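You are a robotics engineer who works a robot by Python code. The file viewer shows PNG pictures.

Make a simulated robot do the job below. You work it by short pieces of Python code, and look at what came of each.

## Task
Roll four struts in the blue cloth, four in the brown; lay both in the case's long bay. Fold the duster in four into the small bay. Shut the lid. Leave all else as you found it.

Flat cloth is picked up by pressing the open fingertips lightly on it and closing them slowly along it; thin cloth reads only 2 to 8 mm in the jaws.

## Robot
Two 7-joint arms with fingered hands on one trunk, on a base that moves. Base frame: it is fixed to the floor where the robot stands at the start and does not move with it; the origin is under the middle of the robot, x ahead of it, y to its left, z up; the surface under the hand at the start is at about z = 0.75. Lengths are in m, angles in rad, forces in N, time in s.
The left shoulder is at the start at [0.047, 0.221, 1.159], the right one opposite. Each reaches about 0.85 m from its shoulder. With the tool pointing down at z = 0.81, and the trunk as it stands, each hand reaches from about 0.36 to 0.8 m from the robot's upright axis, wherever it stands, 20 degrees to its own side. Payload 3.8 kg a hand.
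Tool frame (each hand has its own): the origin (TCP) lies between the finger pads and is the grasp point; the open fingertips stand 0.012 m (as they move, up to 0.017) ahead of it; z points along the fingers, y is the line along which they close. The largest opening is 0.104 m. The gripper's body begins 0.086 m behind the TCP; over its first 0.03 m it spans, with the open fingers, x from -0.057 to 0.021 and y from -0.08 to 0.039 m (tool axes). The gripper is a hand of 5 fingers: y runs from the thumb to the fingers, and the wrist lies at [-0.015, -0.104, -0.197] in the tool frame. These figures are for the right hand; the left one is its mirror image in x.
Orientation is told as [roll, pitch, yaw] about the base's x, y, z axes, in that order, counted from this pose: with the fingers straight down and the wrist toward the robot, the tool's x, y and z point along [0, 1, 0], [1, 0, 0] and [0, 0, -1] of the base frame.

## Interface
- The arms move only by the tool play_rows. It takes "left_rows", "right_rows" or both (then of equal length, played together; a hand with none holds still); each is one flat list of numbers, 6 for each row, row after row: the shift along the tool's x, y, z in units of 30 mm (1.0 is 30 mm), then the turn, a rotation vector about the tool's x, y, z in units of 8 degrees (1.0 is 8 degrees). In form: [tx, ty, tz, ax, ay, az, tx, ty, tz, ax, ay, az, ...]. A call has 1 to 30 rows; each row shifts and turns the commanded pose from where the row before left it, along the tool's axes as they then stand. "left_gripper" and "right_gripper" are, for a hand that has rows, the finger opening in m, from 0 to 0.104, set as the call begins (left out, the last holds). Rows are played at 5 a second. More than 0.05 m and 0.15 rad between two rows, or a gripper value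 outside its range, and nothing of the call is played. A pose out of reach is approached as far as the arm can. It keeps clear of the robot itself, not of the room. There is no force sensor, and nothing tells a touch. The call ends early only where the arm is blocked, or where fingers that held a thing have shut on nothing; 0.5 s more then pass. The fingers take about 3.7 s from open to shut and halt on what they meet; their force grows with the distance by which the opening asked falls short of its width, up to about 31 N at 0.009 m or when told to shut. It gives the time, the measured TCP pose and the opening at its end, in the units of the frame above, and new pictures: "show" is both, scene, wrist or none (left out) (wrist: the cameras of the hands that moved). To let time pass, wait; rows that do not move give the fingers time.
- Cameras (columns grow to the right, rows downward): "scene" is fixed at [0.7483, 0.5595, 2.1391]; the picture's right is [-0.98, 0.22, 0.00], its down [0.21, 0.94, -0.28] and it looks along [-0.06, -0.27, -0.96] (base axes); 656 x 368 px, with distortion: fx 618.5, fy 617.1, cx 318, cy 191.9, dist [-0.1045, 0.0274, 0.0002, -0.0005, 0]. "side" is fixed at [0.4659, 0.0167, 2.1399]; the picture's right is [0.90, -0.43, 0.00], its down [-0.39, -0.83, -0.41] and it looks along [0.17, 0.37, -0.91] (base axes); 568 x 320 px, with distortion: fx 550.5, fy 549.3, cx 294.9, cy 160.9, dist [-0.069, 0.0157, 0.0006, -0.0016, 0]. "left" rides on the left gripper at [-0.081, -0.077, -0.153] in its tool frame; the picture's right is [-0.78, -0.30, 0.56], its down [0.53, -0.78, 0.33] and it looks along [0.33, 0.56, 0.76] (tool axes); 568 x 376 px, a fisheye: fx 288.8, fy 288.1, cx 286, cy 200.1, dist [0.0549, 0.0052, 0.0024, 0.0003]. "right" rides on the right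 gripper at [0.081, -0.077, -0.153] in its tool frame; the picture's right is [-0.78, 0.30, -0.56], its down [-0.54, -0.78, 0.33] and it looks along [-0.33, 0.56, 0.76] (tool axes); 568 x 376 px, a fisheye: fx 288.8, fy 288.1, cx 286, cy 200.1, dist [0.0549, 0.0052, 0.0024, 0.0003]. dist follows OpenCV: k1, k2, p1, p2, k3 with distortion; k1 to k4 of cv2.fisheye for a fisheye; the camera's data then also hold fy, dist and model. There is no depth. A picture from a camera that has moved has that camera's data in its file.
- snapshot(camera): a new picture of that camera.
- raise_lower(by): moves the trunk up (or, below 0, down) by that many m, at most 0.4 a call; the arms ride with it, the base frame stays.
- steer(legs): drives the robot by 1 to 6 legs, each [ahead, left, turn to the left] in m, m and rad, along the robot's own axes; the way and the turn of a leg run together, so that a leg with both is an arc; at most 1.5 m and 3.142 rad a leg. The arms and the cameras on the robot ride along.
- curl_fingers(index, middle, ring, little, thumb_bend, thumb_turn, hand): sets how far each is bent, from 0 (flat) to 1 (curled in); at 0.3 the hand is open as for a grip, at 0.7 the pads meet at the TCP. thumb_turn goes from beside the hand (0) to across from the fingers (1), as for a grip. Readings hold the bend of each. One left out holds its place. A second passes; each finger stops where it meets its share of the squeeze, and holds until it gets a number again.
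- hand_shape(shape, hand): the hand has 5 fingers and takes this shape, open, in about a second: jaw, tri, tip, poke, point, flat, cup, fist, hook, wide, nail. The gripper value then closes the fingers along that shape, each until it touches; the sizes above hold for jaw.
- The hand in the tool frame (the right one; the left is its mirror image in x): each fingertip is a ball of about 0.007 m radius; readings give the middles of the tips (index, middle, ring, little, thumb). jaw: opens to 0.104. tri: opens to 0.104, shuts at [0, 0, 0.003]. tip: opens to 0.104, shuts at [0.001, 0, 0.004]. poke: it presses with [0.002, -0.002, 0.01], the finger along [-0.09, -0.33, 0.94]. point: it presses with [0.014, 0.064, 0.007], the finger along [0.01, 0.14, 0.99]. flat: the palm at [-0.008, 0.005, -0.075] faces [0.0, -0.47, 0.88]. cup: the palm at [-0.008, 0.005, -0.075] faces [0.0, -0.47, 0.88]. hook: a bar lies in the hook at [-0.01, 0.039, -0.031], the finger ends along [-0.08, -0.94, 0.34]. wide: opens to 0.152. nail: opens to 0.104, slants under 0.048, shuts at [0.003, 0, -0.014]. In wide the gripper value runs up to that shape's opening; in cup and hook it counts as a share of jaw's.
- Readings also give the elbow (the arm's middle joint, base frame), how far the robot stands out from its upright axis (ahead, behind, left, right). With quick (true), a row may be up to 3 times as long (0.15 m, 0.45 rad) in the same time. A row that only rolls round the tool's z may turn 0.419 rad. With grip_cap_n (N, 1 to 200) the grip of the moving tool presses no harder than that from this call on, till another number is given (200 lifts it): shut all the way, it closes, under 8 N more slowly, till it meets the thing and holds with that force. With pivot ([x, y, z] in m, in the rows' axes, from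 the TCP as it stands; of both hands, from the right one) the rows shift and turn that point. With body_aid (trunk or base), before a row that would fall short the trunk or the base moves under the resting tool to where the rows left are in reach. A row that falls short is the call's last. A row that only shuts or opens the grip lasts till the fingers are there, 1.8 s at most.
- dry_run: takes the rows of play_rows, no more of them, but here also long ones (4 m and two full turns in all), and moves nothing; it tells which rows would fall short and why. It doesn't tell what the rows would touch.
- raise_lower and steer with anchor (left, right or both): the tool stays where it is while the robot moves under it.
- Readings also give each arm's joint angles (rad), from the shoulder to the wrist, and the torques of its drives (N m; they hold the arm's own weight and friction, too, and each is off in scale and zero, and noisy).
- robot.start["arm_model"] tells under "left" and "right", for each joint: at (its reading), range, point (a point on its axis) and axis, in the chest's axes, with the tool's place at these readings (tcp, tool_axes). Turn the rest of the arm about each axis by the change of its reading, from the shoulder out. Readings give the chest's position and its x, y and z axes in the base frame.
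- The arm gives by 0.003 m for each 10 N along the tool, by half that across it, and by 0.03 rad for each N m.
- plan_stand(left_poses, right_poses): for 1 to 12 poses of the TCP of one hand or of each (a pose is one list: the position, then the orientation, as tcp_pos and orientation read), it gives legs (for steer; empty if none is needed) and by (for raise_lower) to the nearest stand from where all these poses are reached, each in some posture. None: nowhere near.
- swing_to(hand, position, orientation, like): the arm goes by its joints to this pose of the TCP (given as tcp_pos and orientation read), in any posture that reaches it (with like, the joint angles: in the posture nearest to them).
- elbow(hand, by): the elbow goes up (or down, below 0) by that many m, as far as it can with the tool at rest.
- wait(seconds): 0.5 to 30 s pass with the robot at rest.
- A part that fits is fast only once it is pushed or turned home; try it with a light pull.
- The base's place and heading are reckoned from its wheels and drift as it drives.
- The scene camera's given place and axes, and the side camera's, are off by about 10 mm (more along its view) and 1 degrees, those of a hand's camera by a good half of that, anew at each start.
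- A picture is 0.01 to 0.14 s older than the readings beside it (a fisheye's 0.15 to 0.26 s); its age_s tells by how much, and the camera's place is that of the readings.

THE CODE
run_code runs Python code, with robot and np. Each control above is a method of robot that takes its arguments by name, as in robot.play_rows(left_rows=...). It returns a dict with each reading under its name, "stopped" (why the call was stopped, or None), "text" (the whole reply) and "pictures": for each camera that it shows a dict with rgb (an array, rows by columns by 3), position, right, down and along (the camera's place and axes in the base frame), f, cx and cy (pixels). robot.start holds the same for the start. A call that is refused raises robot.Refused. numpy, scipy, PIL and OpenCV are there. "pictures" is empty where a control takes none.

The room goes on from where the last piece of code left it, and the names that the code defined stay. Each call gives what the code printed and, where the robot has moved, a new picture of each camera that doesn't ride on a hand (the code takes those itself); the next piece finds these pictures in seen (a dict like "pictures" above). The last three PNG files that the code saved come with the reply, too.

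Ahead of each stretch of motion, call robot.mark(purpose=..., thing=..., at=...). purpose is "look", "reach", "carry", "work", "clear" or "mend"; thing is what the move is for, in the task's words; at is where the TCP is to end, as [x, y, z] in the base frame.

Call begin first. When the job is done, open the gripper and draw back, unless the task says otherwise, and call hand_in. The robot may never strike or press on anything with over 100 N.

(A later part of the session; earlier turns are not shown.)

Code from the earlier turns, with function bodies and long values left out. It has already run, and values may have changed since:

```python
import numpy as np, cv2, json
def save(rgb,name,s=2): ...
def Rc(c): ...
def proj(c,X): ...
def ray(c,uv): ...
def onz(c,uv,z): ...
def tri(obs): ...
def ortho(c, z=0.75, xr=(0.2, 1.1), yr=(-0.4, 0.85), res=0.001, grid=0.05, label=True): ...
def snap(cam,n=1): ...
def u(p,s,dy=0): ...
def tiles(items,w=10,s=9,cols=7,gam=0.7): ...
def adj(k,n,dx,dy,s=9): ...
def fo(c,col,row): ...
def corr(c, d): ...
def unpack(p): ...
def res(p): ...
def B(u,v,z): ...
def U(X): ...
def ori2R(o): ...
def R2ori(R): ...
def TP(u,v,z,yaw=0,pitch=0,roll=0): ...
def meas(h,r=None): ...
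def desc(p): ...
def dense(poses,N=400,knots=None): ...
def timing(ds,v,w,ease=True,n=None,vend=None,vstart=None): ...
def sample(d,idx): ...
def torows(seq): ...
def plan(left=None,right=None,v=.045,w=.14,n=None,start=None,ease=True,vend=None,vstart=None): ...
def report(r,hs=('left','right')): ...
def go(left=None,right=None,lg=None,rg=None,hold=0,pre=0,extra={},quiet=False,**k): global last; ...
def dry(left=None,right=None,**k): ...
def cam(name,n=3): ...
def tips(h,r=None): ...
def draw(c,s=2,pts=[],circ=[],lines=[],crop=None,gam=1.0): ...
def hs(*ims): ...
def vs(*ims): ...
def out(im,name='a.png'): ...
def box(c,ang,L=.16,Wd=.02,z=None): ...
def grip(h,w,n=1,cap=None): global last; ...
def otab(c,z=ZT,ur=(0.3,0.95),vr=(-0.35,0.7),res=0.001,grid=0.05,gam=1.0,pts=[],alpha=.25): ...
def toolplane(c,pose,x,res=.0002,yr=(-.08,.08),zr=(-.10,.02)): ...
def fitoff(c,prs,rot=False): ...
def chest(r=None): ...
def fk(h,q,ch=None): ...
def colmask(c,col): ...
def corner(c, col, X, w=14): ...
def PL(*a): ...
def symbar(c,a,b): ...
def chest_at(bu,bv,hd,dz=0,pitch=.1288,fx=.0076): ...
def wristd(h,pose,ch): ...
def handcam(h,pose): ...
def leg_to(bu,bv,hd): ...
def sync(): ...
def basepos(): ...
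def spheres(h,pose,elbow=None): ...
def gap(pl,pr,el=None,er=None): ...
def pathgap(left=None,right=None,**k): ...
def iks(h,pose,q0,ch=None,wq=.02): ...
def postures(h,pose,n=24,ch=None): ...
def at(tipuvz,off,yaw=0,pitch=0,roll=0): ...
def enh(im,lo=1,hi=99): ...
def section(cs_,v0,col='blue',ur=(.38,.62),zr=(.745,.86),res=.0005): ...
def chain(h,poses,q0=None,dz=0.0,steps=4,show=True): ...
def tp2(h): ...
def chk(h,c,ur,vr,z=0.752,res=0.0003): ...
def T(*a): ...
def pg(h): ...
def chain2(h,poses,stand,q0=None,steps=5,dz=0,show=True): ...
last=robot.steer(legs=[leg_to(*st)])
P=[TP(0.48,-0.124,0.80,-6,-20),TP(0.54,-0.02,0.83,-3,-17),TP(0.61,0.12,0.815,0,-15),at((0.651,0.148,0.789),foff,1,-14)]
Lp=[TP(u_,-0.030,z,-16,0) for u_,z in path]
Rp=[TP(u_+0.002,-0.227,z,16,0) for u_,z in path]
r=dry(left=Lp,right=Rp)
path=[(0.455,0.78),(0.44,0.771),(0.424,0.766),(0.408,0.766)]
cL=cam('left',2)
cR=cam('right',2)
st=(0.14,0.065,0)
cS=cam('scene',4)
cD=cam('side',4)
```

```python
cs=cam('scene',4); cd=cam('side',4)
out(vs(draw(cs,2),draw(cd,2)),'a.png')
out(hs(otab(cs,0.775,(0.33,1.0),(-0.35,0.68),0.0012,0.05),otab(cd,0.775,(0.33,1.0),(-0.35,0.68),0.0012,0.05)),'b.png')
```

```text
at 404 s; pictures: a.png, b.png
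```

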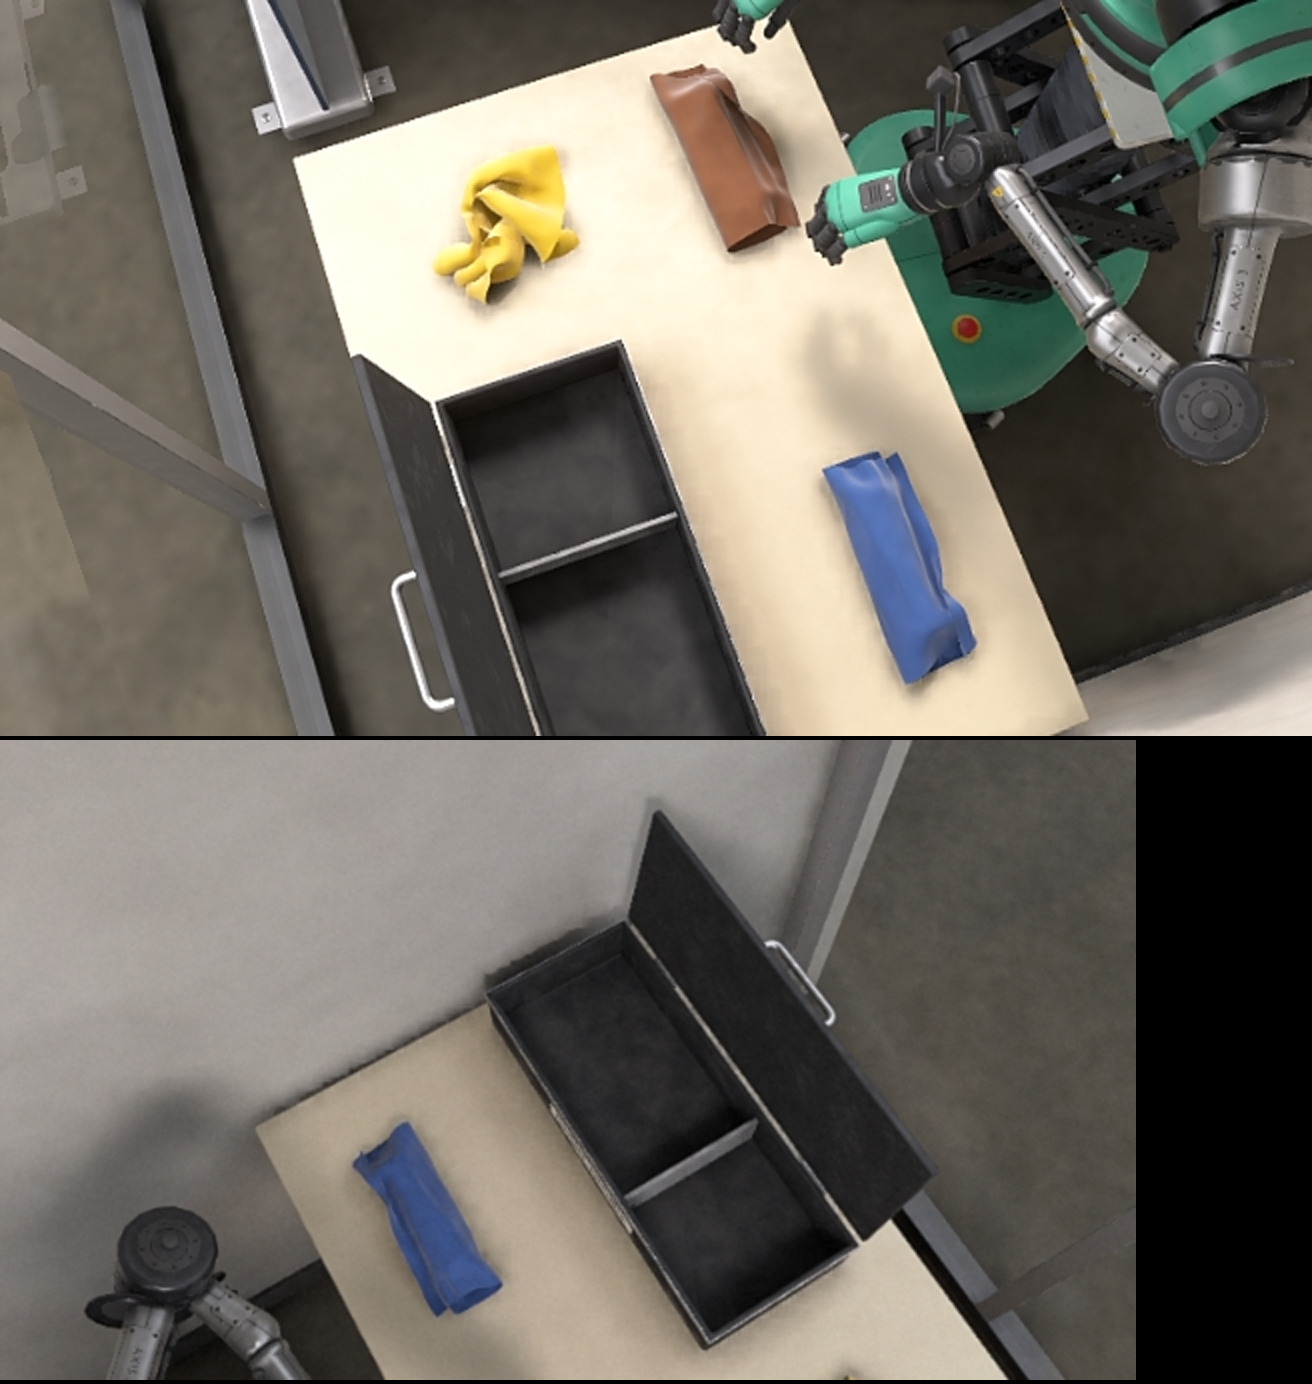

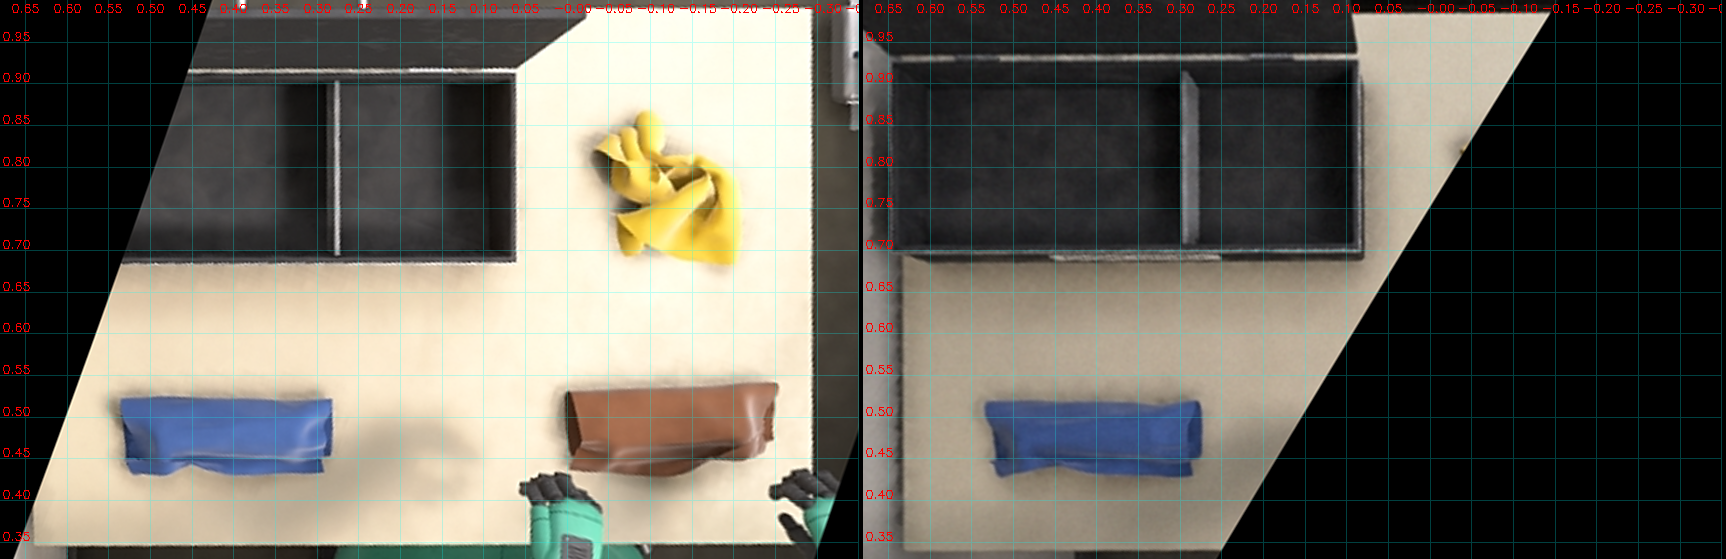

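```python
print(basepos()); report(last)
for h in ('left','right'): print(h,[U(t).round(4) for t in tips(h)])
L=[TP(0.455,-0.04,0.852,-9),TP(0.4985,-0.130,0.835,-4)]
R=[TP(0.415,-0.31,0.855,8),TP(0.41,-0.39,0.86,4)]
dry(left=L,right=R); print(pathgap(left=L,right=R))
chain('left',L+[TP(0.4985,-0.130,0.763,-4),TP(0.51,-0.12,0.86,-4)])
c=cam('left',4); out(hs(draw(c,1.5),otab(c,0.775,(0.38,0.6),(-0.3,0.05),0.0005,0.02)),'a.png')
```

```text
base [ 0.017  -0.0622] heading -5.9 chest [0.0319, -0.0585, 1.1634] stands out [0.47, 0.36, 0.54, 0.53]
None
t=404.4 stopped=None
  left uvz [0.4102 0.0418 0.845 ] yaw -14.1 pitch 0.2 roll -0.1 | err(mm) [0.2 1.8 0. ] w 0.0156 elbow [0.229 0.398 1.078] q [1.056, 1.169, -1.389, 2.466, 0.485, -1.265, 1.264]
  right uvz [ 0.4159 -0.2198  0.8451] yaw 12.2 pitch -0.1 roll 0.1 | err(mm) [0.9 0.2 0.1] w 0.0168 elbow [ 0.155 -0.542  1.073] q [1.117, 1.079, -1.389, 2.334, 0.588, -1.152, 1.063]
left [array([0.4223, 0.0324, 0.8407]), array([0.4271, 0.0494, 0.8413]), array([0.4298, 0.0653, 0.845 ]), array([0.4377, 0.0797, 0.857 ]), array([0.3952, 0.0453, 0.8431])]
right [array([ 0.4298, -0.2104,  0.8411]), array([ 0.4318, -0.2276,  0.8416]), array([ 0.4362, -0.2449,  0.8447]), array([ 0.4404, -0.2582,  0.8573]), array([ 0.401 , -0.2234,  0.8417])]
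8 rows: every row is in reach
left fingertips at the last pose, as now bent (base frame): [[0.524, -0.079, 0.831], [0.524, -0.062, 0.831], [0.523, -0.045, 0.835], [0.525, -0.03, 0.847], [0.495, -0.075, 0.833]]
right fingertips at the last pose, as now bent (base frame): [[0.465, -0.334, 0.856], [0.467, -0.351, 0.856], [0.471, -0.367, 0.86], [0.474, -0.381, 0.872], [0.435, -0.345, 0.857]]
((0.085, (12, 12)), 0)
l [ 0.455 -0.04   0.852] err 0.0001 [ 1.13  0.77 -1.38  2.22  0.5  -1.48  1.34] elb [0.302 0.316 1.04 ] wr [ 0.354 -0.009  1.049]
l [ 0.499 -0.13   0.835] err 0.0001 [ 1.17  0.41 -1.4   1.84  0.45 -1.54  1.4 ] elb [0.339 0.217 1.021] wr [ 0.395 -0.108  1.032]
l [ 0.499 -0.13   0.763] err 0.0000 [ 1.08  0.39 -1.48  1.72  0.34 -1.4   1.44] elb [0.326 0.212 0.997] wr [ 0.395 -0.108  0.96 ]
l [ 0.51 -0.12  0.86] err 0.0000 [ 1.21  0.43 -1.36  1.86  0.51 -1.55  1.36] elb [0.343 0.224 1.033] wr [ 0.407 -0.098  1.057]
at 404 s; pictures: scene, side, a.png
```

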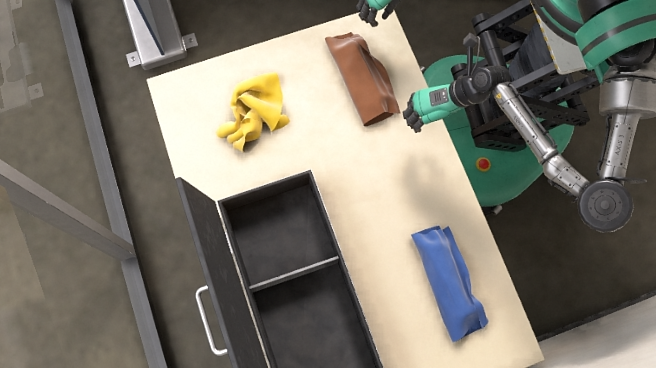

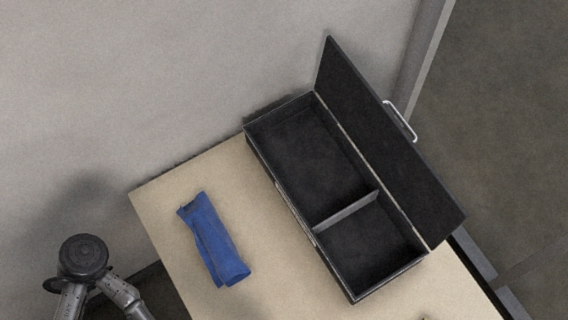

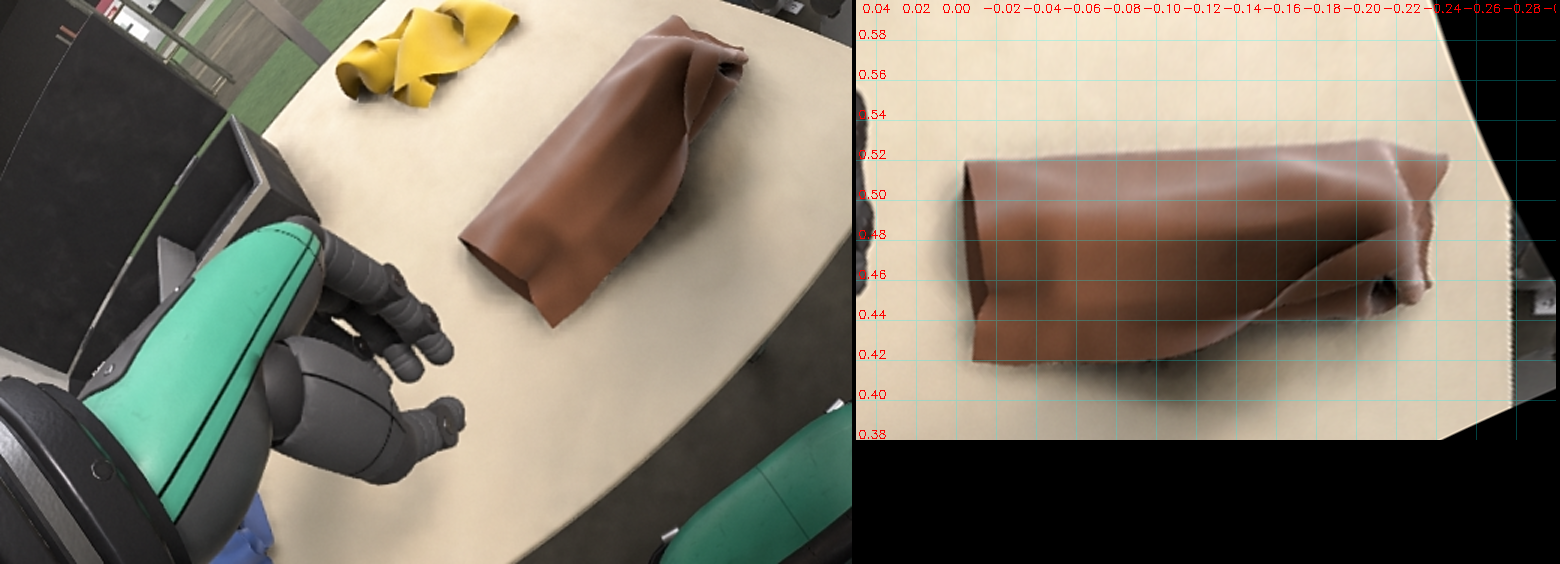

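```python
robot.mark(purpose='reach',thing='brown roll',at=[float(x) for x in B(0.4985,-0.130,0.763)])
go(left=L,right=R,lg=0.10,n=10)
print([U(t).round(4) for t in tips('left')])
c=cam('left',4); cs=cam('scene',4)
out(hs(draw(c,1.5),chk('left',c,(0.40,0.6),(-0.28,0.02),z=0.765,res=0.0004)),'a.png')
out(chk('left',cs,(0.40,0.6),(-0.28,0.02),z=0.765,res=0.0004),'b.png')
```

```text
rows 10 t=406.8 stopped=None
  left uvz [ 0.4992 -0.1287  0.835 ] yaw -4.2 pitch 0.2 roll 0.2 | err(mm) [0.7 1.3 0. ] w 0.0963 elbow [0.341 0.218 1.024] q [1.18, 0.408, -1.41, 1.841, 0.464, -1.529, 1.396]
  right uvz [ 0.4112 -0.3897  0.8597] yaw 3.9 pitch -0.1 roll 0.0 | err(mm) [ 1.2  0.3 -0.3] w 0.0168 elbow [ 0.039 -0.578  1.149] q [1.089, 1.571, -1.312, 2.292, 0.857, -0.806, 0.826]
[array([ 0.5556, -0.1386,  0.8308]), array([ 0.5566, -0.1227,  0.8307]), array([ 0.5585, -0.1046,  0.8354]), array([ 0.5583, -0.0902,  0.8527]), array([ 0.4415, -0.1252,  0.8334])]
at 407 s; pictures: scene, side, a.png, b.png
```

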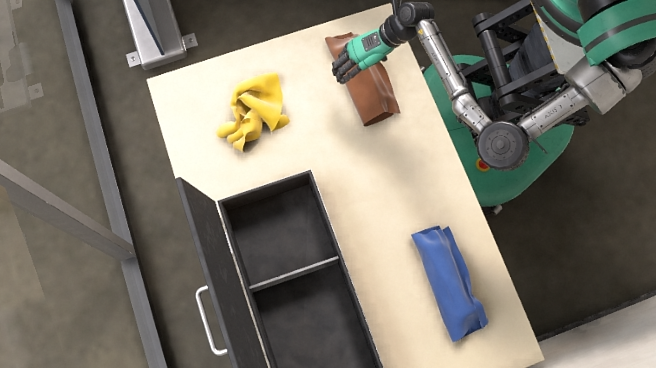

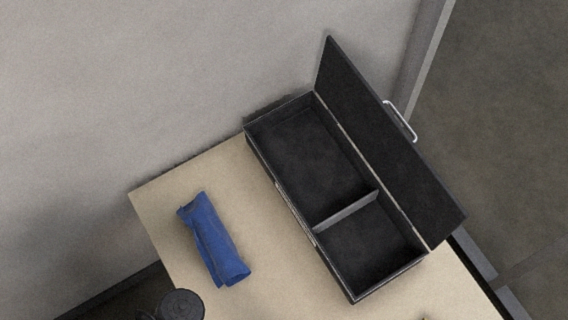

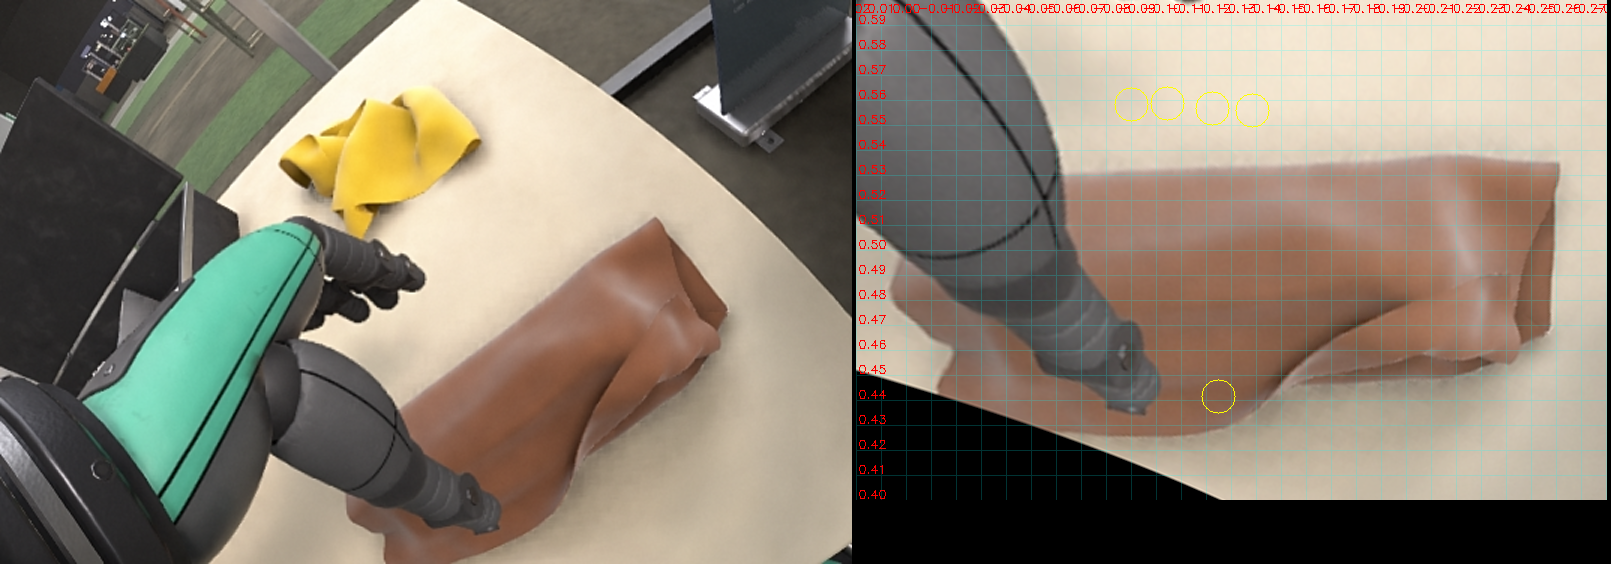

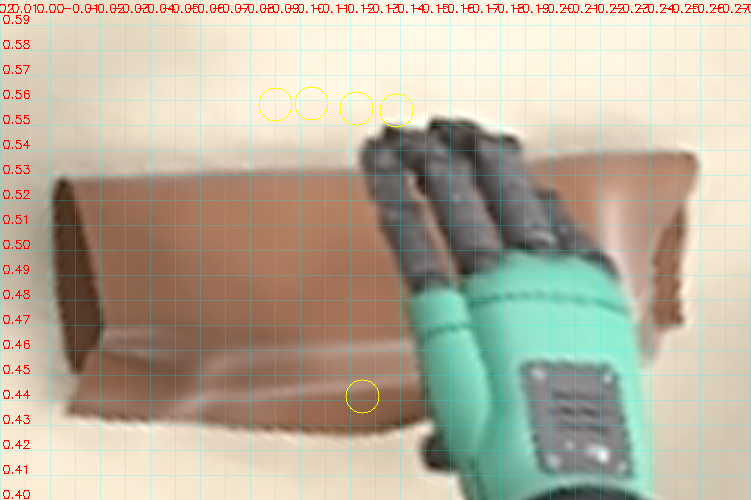

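```python
go(left=[TP(0.498,-0.134,0.762,-4)],n=7,extra={'grip_cap_n':16})
print([U(t).round(4) for t in tips('left')])
c0=cam('left',2)
grip('left',0.0,n=6,cap=16)
print([U(t).round(4) for t in tips('left')])
c=cam('left',4); cr=cam('right',4); cs=cam('scene',4)
out(vs(hs(draw(c0,1.4),draw(c,1.4)),hs(draw(cr,1.4),draw(cs,4,crop=(290,10,450,140)))),'a.png')
```

```text
rows 7 t=408.7 stopped=None
  left uvz [ 0.4981 -0.1329  0.7624] yaw -4.3 pitch 0.1 roll 0.1 | err(mm) [0.1 1.1 0.4] w 0.0987 elbow [0.328 0.21  0.999] q [1.089, 0.375, -1.492, 1.709, 0.351, -1.391, 1.443]
[array([ 0.5545, -0.1428,  0.7583]), array([ 0.5555, -0.127 ,  0.7582]), array([ 0.5575, -0.1089,  0.7628]), array([ 0.5572, -0.0944,  0.7802]), array([ 0.4379, -0.1282,  0.7616])]
t=413.4 stopped=None
  left uvz [ 0.4982 -0.1328  0.7626] yaw -4.3 pitch 0.2 roll 0.1 | err(mm) [0.2 1.2 0.6] w 0.0537 elbow [0.328 0.21  0.999] q [1.091, 0.375, -1.492, 1.709, 0.353, -1.391, 1.442]
  tips [[-0.0059, 0.0236, 0.0036], [0.0111, 0.0222, 0.005], [0.0282, 0.0202, 0.0007], [0.0431, 0.056, -0.018], [-0.0018, -0.0495, 0.0035]] bend [0.57, 0.58, 0.6, 0.32, 0.41, 0.98]
[array([ 0.5213, -0.1404,  0.7589]), array([ 0.5212, -0.1234,  0.7576]), array([ 0.5205, -0.1062,  0.7619]), array([ 0.5574, -0.0941,  0.7805]), array([ 0.4487, -0.1308,  0.7592])]
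at 414 s; pictures: scene, side, a.png
```

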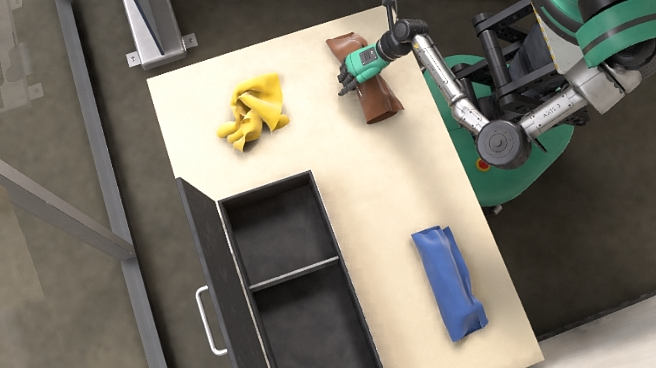

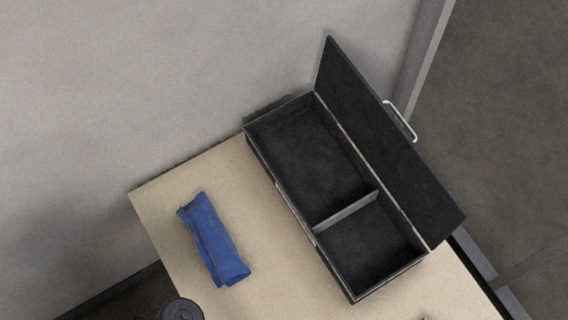

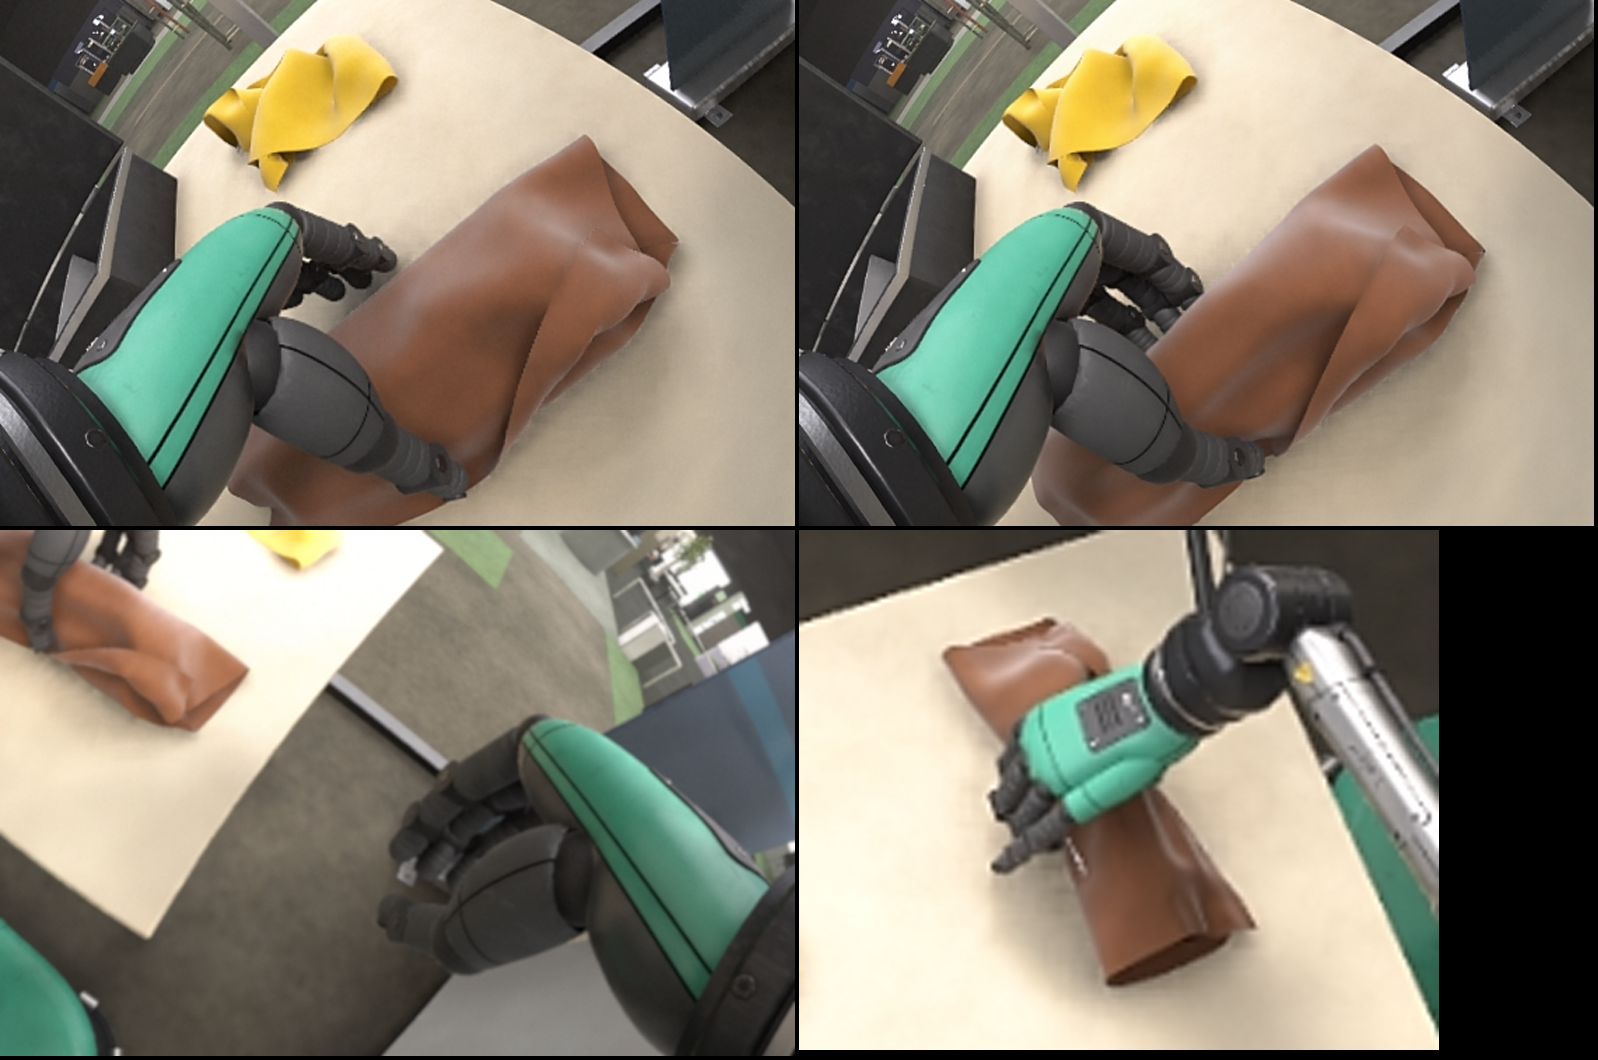

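```python
robot.mark(purpose='carry',thing='brown roll',at=[float(x) for x in B(0.83,0.446,0.77)])
go(left=[TP(0.499,-0.133,0.790,-4)],n=6)
print(last['left_fingertips'],last['left_bend'])
c=cam('left',4); cr=cam('right',4); cs=cam('scene',4)
out(vs(hs(draw(c,1.4),draw(cr,3,crop=(0,0,260,170))),draw(cs,4,crop=(290,10,450,140))),'a.png')
```

```text
rows 6 t=415.3 stopped=None
  left uvz [ 0.4999 -0.1315  0.7899] yaw -4.2 pitch 0.0 roll 0.1 | err(mm) [ 0.9  1.5 -0.1] w 0.0537 elbow [0.333 0.213 1.01 ] q [1.131, 0.391, -1.471, 1.763, 0.394, -1.44, 1.431]
[[-0.0065, 0.0248, 0.0038], [0.0111, 0.0222, 0.005], [0.0282, 0.0202, 0.0007], [0.0431, 0.056, -0.018], [-0.0018, -0.0495, 0.0035]] [0.57, 0.58, 0.6, 0.32, 0.41, 0.98]
at 416 s; pictures: scene, side, a.png
```

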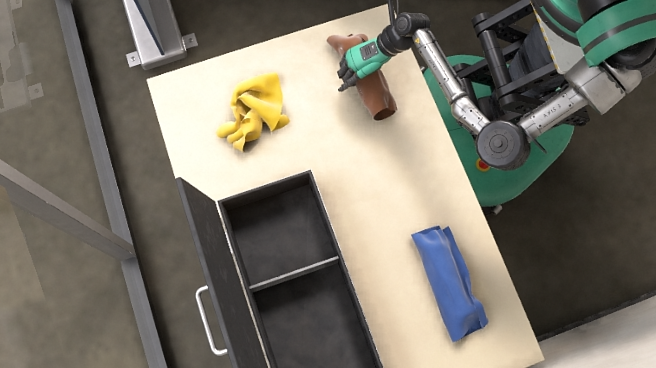

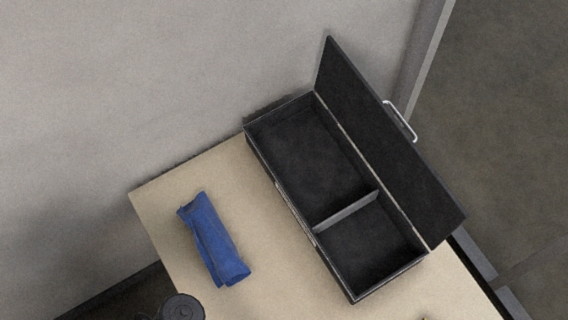

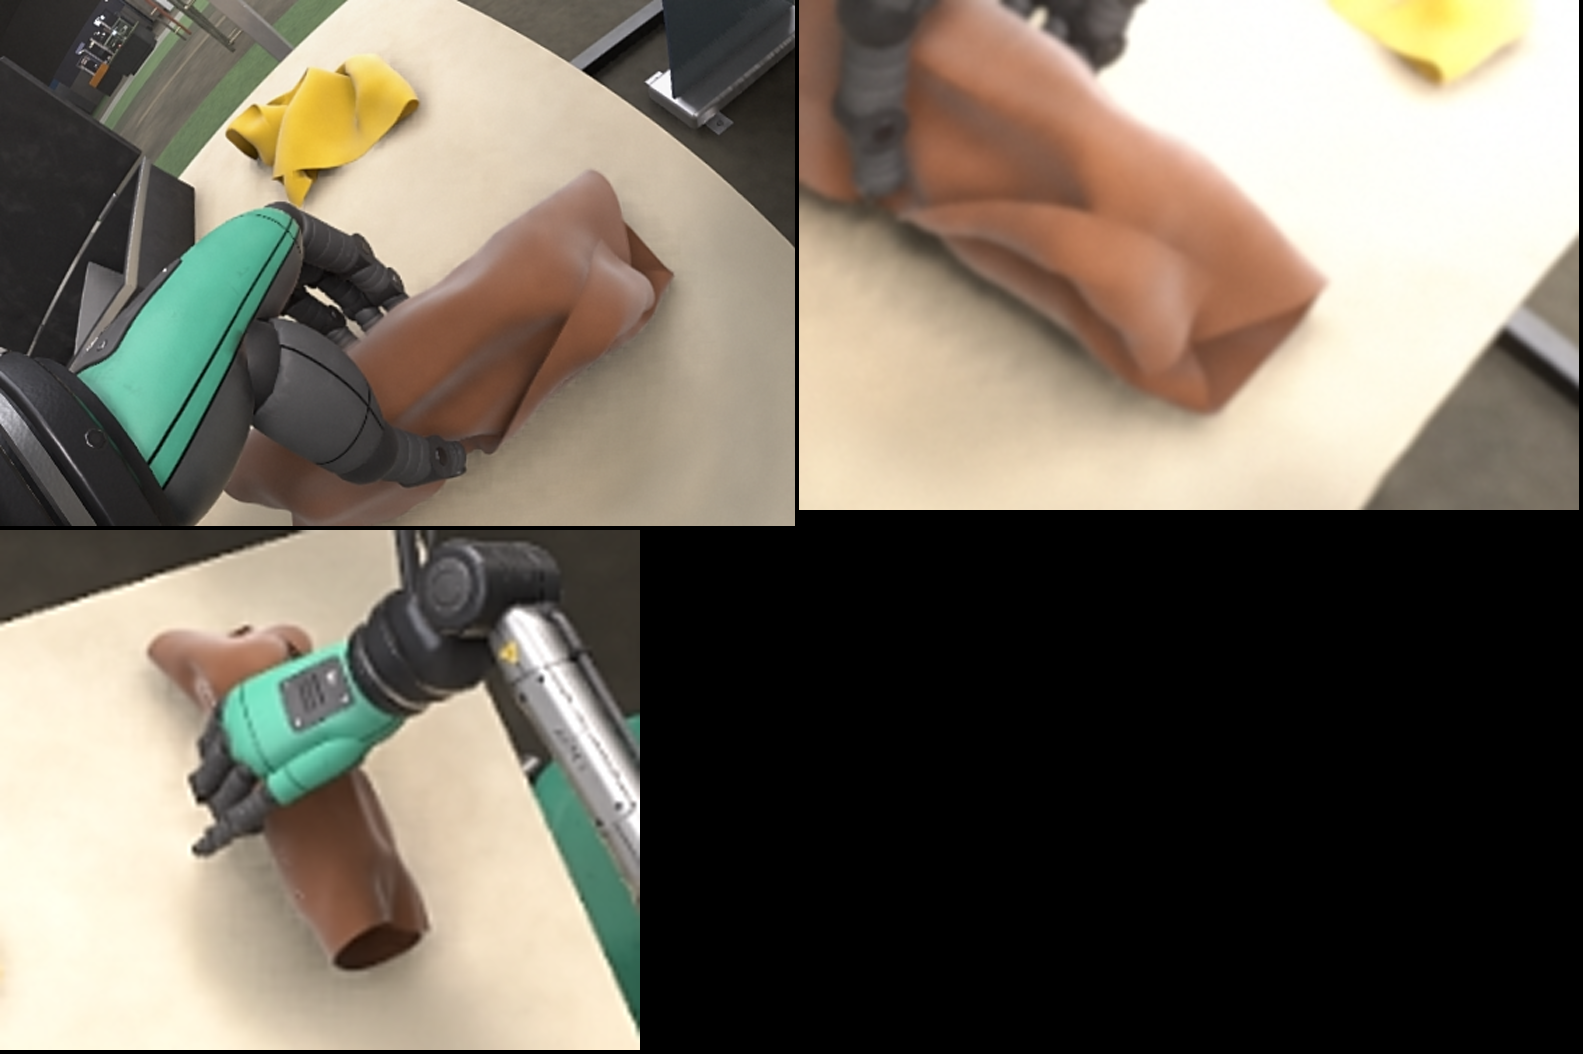

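```python
c=cam('left',4); cr=cam('right',4); cs=cam('scene',6)
out(hs(otab(cs,0.79,(0.40,0.6),(-0.3,0.03),0.0005,0.02),otab(c,0.79,(0.40,0.6),(-0.3,0.03),0.0005,0.02)),'a.png')
out(hs(otab(cr,0.79,(0.40,0.6),(-0.3,0.03),0.0005,0.02),draw(c,2.5,crop=(250,80,520,376),gam=0.7)),'b.png')
print(last.keys())
print([k for k in last if 'torq' in k]); 
for k in last:
    if 'torq' in k: print(k,last[k])
```

```text
dict_keys(['stopped', 'text', 'time_s', 'left_tcp_pos', 'left_orientation', 'left_gripper_width', 'left_shape', 'left_bend', 'left_fingertips', 'left_joint angles', 'left_joint torques', 'left_elbow', 'right_tcp_pos', 'right_orientation', 'right_gripper_width', 'right_shape', 'right_bend', 'right_fingertips', 'right_joint angles', 'right_joint torques', 'right_elbow', "left joints allow a turn about the tool's z of", 'trunk travel left (down, up)', 'robot x, y, heading', 'stands out', 'chest position', 'chest axes', 'pictures'])
['left_joint torques', 'right_joint torques']
left_joint torques [13.96, -1.98, 7.67, 4.42, -1.04, 0.19, -0.09]
right_joint torques [6.7, 4.72, 6.72, 1.92, -0.56, 0.51, 0.35]
at 418 s; pictures: a.png, b.png
```

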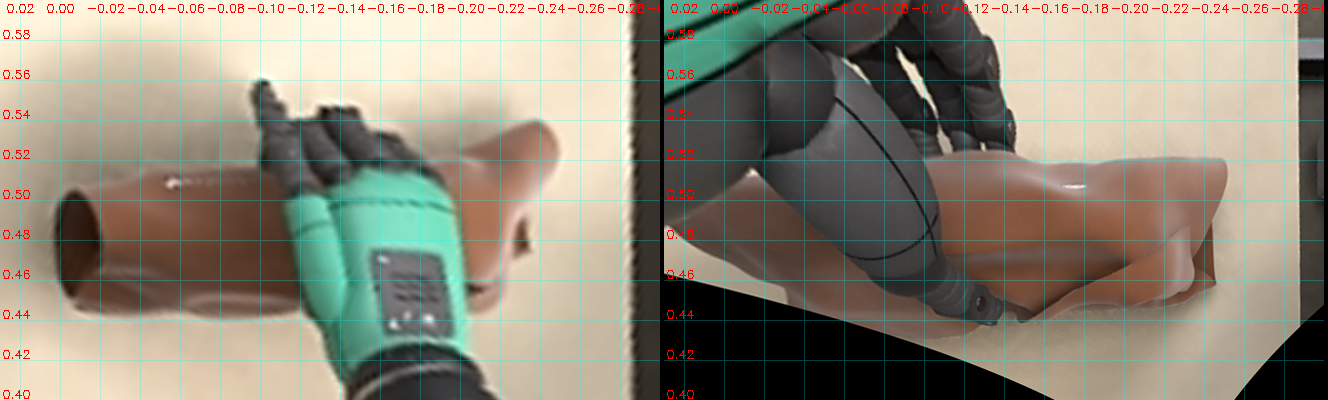

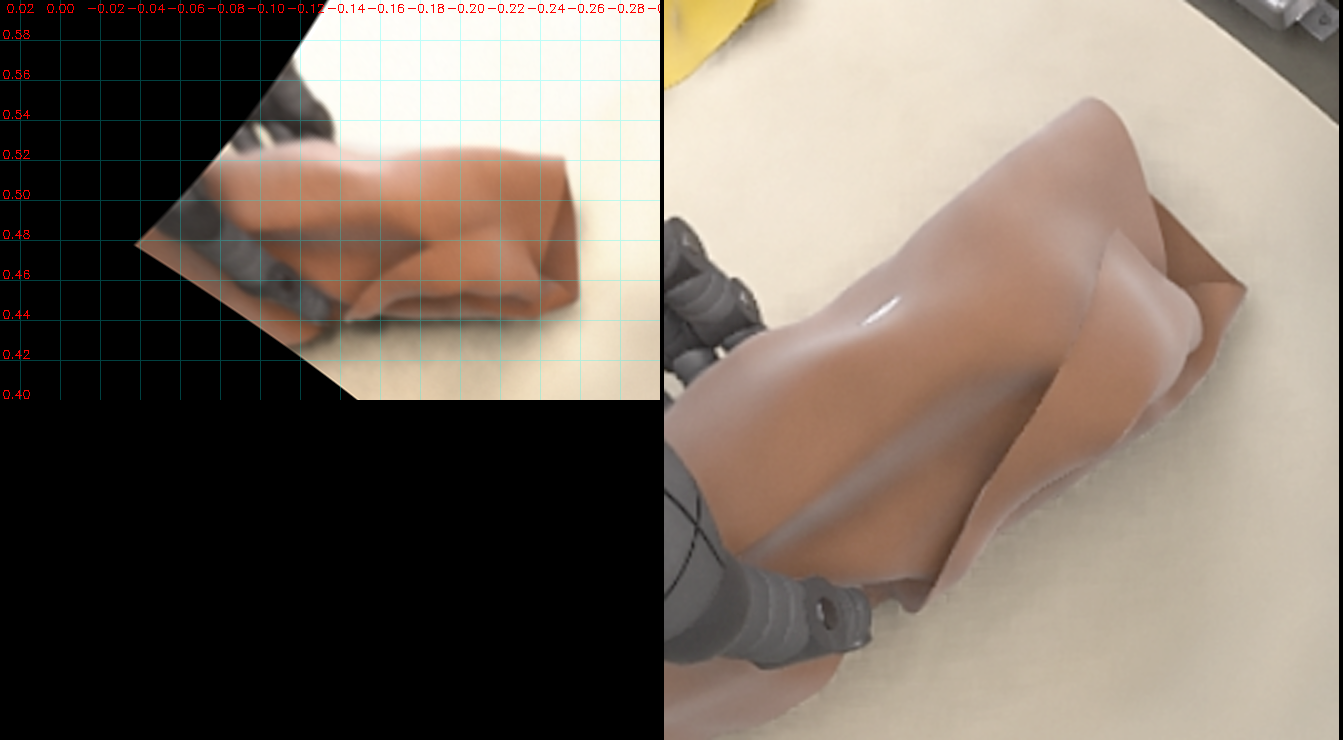

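```python
go(left=[TP(0.497,-0.12,0.83,-5),TP(0.49,-0.085,0.865,-8)],n=8)
print(last['left_fingertips'])
st=(0.135,0.065,0)
P=[TP(0.62,0.10,0.865,-2),TP(0.66,0.30,0.90,-4),TP(0.775,0.44,0.895,-5.5),TP(0.762,0.44,0.772,-5.5),TP(0.76,0.44,0.87,-5.5),TP(0.6,0.42,0.87,-6),TP(0.48,0.405,0.83,-6.5),TP(0.48,0.405,0.762,-6.5),TP(0.50,0.41,0.83,-6.5),TP(0.65,0.43,0.9,-6.5),TP(0.83,0.44,0.89,-6.5),TP(0.835,0.44,0.772,-6.5)]
chain2('left',P,st)
c=cam('left',2); cr=cam('right',2); cs=cam('scene',4)
out(vs(hs(draw(c,1.4),draw(cr,1.4)),draw(cs,4,crop=(290,10,450,140))),'a.png')
```

```text
STOPPED time_s: 421.9
left_tcp_pos: [0.5041, -0.0508, 0.8475]
left_orientation: [0.002, 0.002, 0.005]
left_gripper_width: 0.0138
left_shape: jaw
left_bend: [0.67, 0.68, 0.67, 0.34, 0.61, 1.0]
left_fingertips: [[-0.0059, 0.0099, 0.0045], [0.0115, 0.0094, 0.0046], [0.028, 0.0116, 0.0006], [0.0431, 0.0539, -0.0183], [-0.0001, -0.0212, 0.0029]]
left_joint angles: [1.197, 0.503, -1.4, 1.934, 0.503, -1.517, 1.37]
left_joint torques: [13.13, -1.37, 7.31, 3.31, -0.79, 0.15, -0.04]
left_elbow: [0.3093, 0.2789, 1.0331]
right_tcp_pos: [0.4511, -0.3424, 0.8597]
right_orientation: [-0.002, -0.002, 0.177]
right_gripper_width: 0.0168
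right_shape: jaw
right_bend: [0.64, 0.65, 0.64, 0.65, 0.63, 1.0]
right_fingertips: [[0.0062, 0.0155, 0.004], [-0.011, 0.0138, 0.0035], [-0.0288, 0.0145, 0.0004], [-0.0427, 0.0158, -0.0123], [-0.0004, -0.0154, 0.0034]]
right_joint angles: [1.089, 1.569, -1.312, 2.292, 0.855, -0.806, 0.826]
right_joint torques: [6.95, 4.99, 6.75, 2.32, -0.6, 0.44, 0.34]
right_elbow: [0.1021, -0.571, 1.1482]
left joints allow a turn about the tool's z of: [3.84, -1.745]
trunk travel left (down, up): [-0.236, 0.22]
robot x, y, heading: [0.0236, -0.06, 0.005]
stands out: [0.54, 0.36, 0.4, 0.58]
chest position: [0.0318, -0.0584, 1.1637]
chest axes: [[0.9917, 0.0047, -0.1283], [-0.0048, 1.0, -0.0001], [0.1283, 0.0007, 0.9917]]
stopped in row 5 (left hand): the held thing left the tool; the commanded pose is now the measured one
t=421.9 stopped=stopped in row 5 (left hand): the held thing left the tool; the commanded pose is now the measured one
  left uvz [ 0.4956 -0.1051  0.8475] yaw -5.9 pitch 0.1 roll 0.1 | err(mm) [  5.6 -20.1 -17.5] w 0.0138 elbow [0.338 0.244 1.033] q [1.197, 0.503, -1.4, 1.934, 0.503, -1.517, 1.37]
Traceback (most recent call last):
  File "code152", line 1, in <module>
    go(left=[TP(0.497,-0.12,0.83,-5),TP(0.49,-0.085,0.865,-8)],n=8)
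    ~~^^^^^^^^^^^^^^^^^^^^^^^^^^^^^^^^^^^^^^^^^^^^^^^^^^^^^^^^^^^^^
  File "code6", line 86, in go
    raise RuntimeError('stopped: %s'%r['stopped'])
RuntimeError: stopped: stopped in row 5 (left hand): the held thing left the tool; the commanded pose is now the measured one
at 422 s; pictures: scene, side
```

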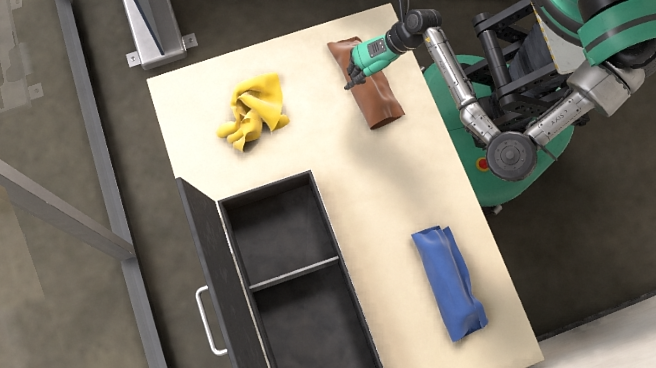

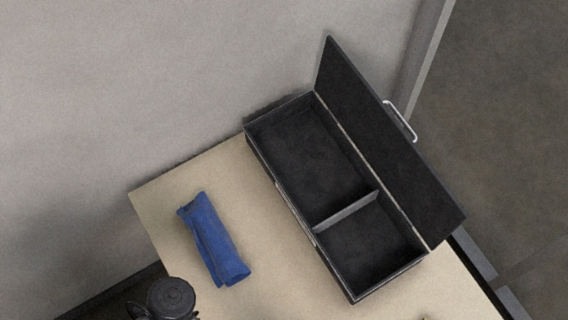

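```python
c=cam('left',4); cr=cam('right',4); cs=cam('scene',6)
out(vs(hs(draw(c,1.5),draw(cr,1.5)),hs(otab(cs,0.775,(0.40,0.6),(-0.3,0.06),0.0005,0.02),otab(c,0.775,(0.40,0.6),(-0.3,0.06),0.0005,0.02))),'a.png')
```

```text
at 423 s; pictures: a.png
```

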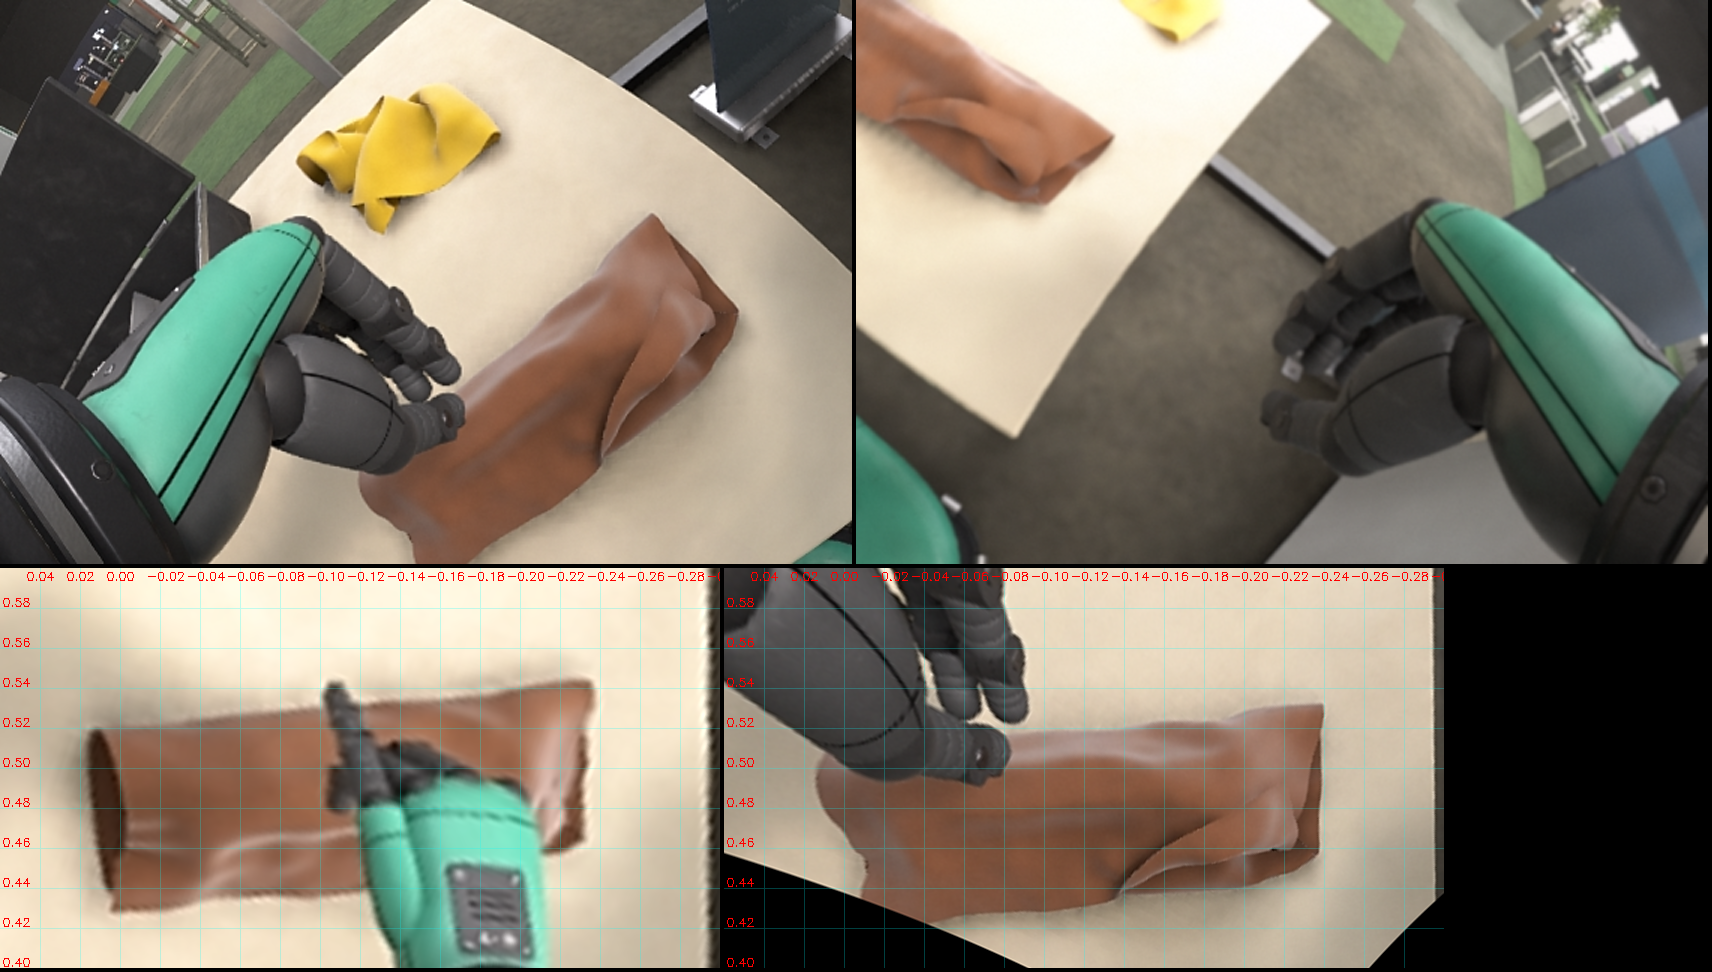

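```python
def sideview(c,pose,x=0.0,yr=(-0.09,0.09),zr=(-0.11,0.02),res=0.00025,gam=0.6,tp=None):
    ys=np.arange(yr[0],yr[1],res); zs=np.arange(zr[0],zr[1],res)
    Z,Y=np.meshgrid(zs,ys,indexing='ij')
    P=np.stack([np.full_like(Y,x),Y,Z],-1)@pose[1].T+pose[0]
    uv=proj(c,P).astype(np.float32)
    im=cv2.remap(c['rgb'],uv[...,0],uv[...,1],cv2.INTER_CUBIC); im=(255*(im/255.)**gam).astype(np.uint8)
    ov=im.copy()
    for y in np.arange(yr[0],yr[1],0.01):
        k=int(round((y-yr[0])/res)); cv2.line(ov,(k,0),(k,im.shape[0]),(0,255,255),1)
    for z in np.arange(zr[0],zr[1],0.01):
        k=int(round((z-zr[0])/res)); cv2.line(ov,(0,k),(im.shape[1],k),(0,255,255),1)
    im=cv2.addWeighted(im,.8,ov,.2,0)
    for y in np.arange(yr[0],yr[1],0.01): cv2.putText(im,'%d'%round(y*1000),(int((y-yr[0])/res)-8,12),0,0.35,(255,0,0),1)
    for z in np.arange(zr[0],zr[1],0.01): cv2.putText(im,'%d'%round(z*1000),(2,int((z-zr[0])/res)),0,0.35,(255,0,0),1)
    if tp is not None:
        for t in tp: cv2.circle(im,(int((t[1]-yr[0])/res),int((t[2]-zr[0])/res)),int(.007/res),(255,255,0),1)
    return im
p0=TP(0.4981,-0.1329,0.7624,-4.3,0.1,0.1)
tp0=[p0[1].T@(B(*t)-p0[0]) for t in ([0.5545,-0.1428,0.7583],[0.4379,-0.1282,0.7616])]
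ft=last['left_fingertips']
out(hs(sideview(c0,p0,-0.003,tp=tp0),sideview(c,meas('left'),-0.003,tp=[ft[0],ft[4]])),'a.png')
```

```text
at 423 s; pictures: a.png
```

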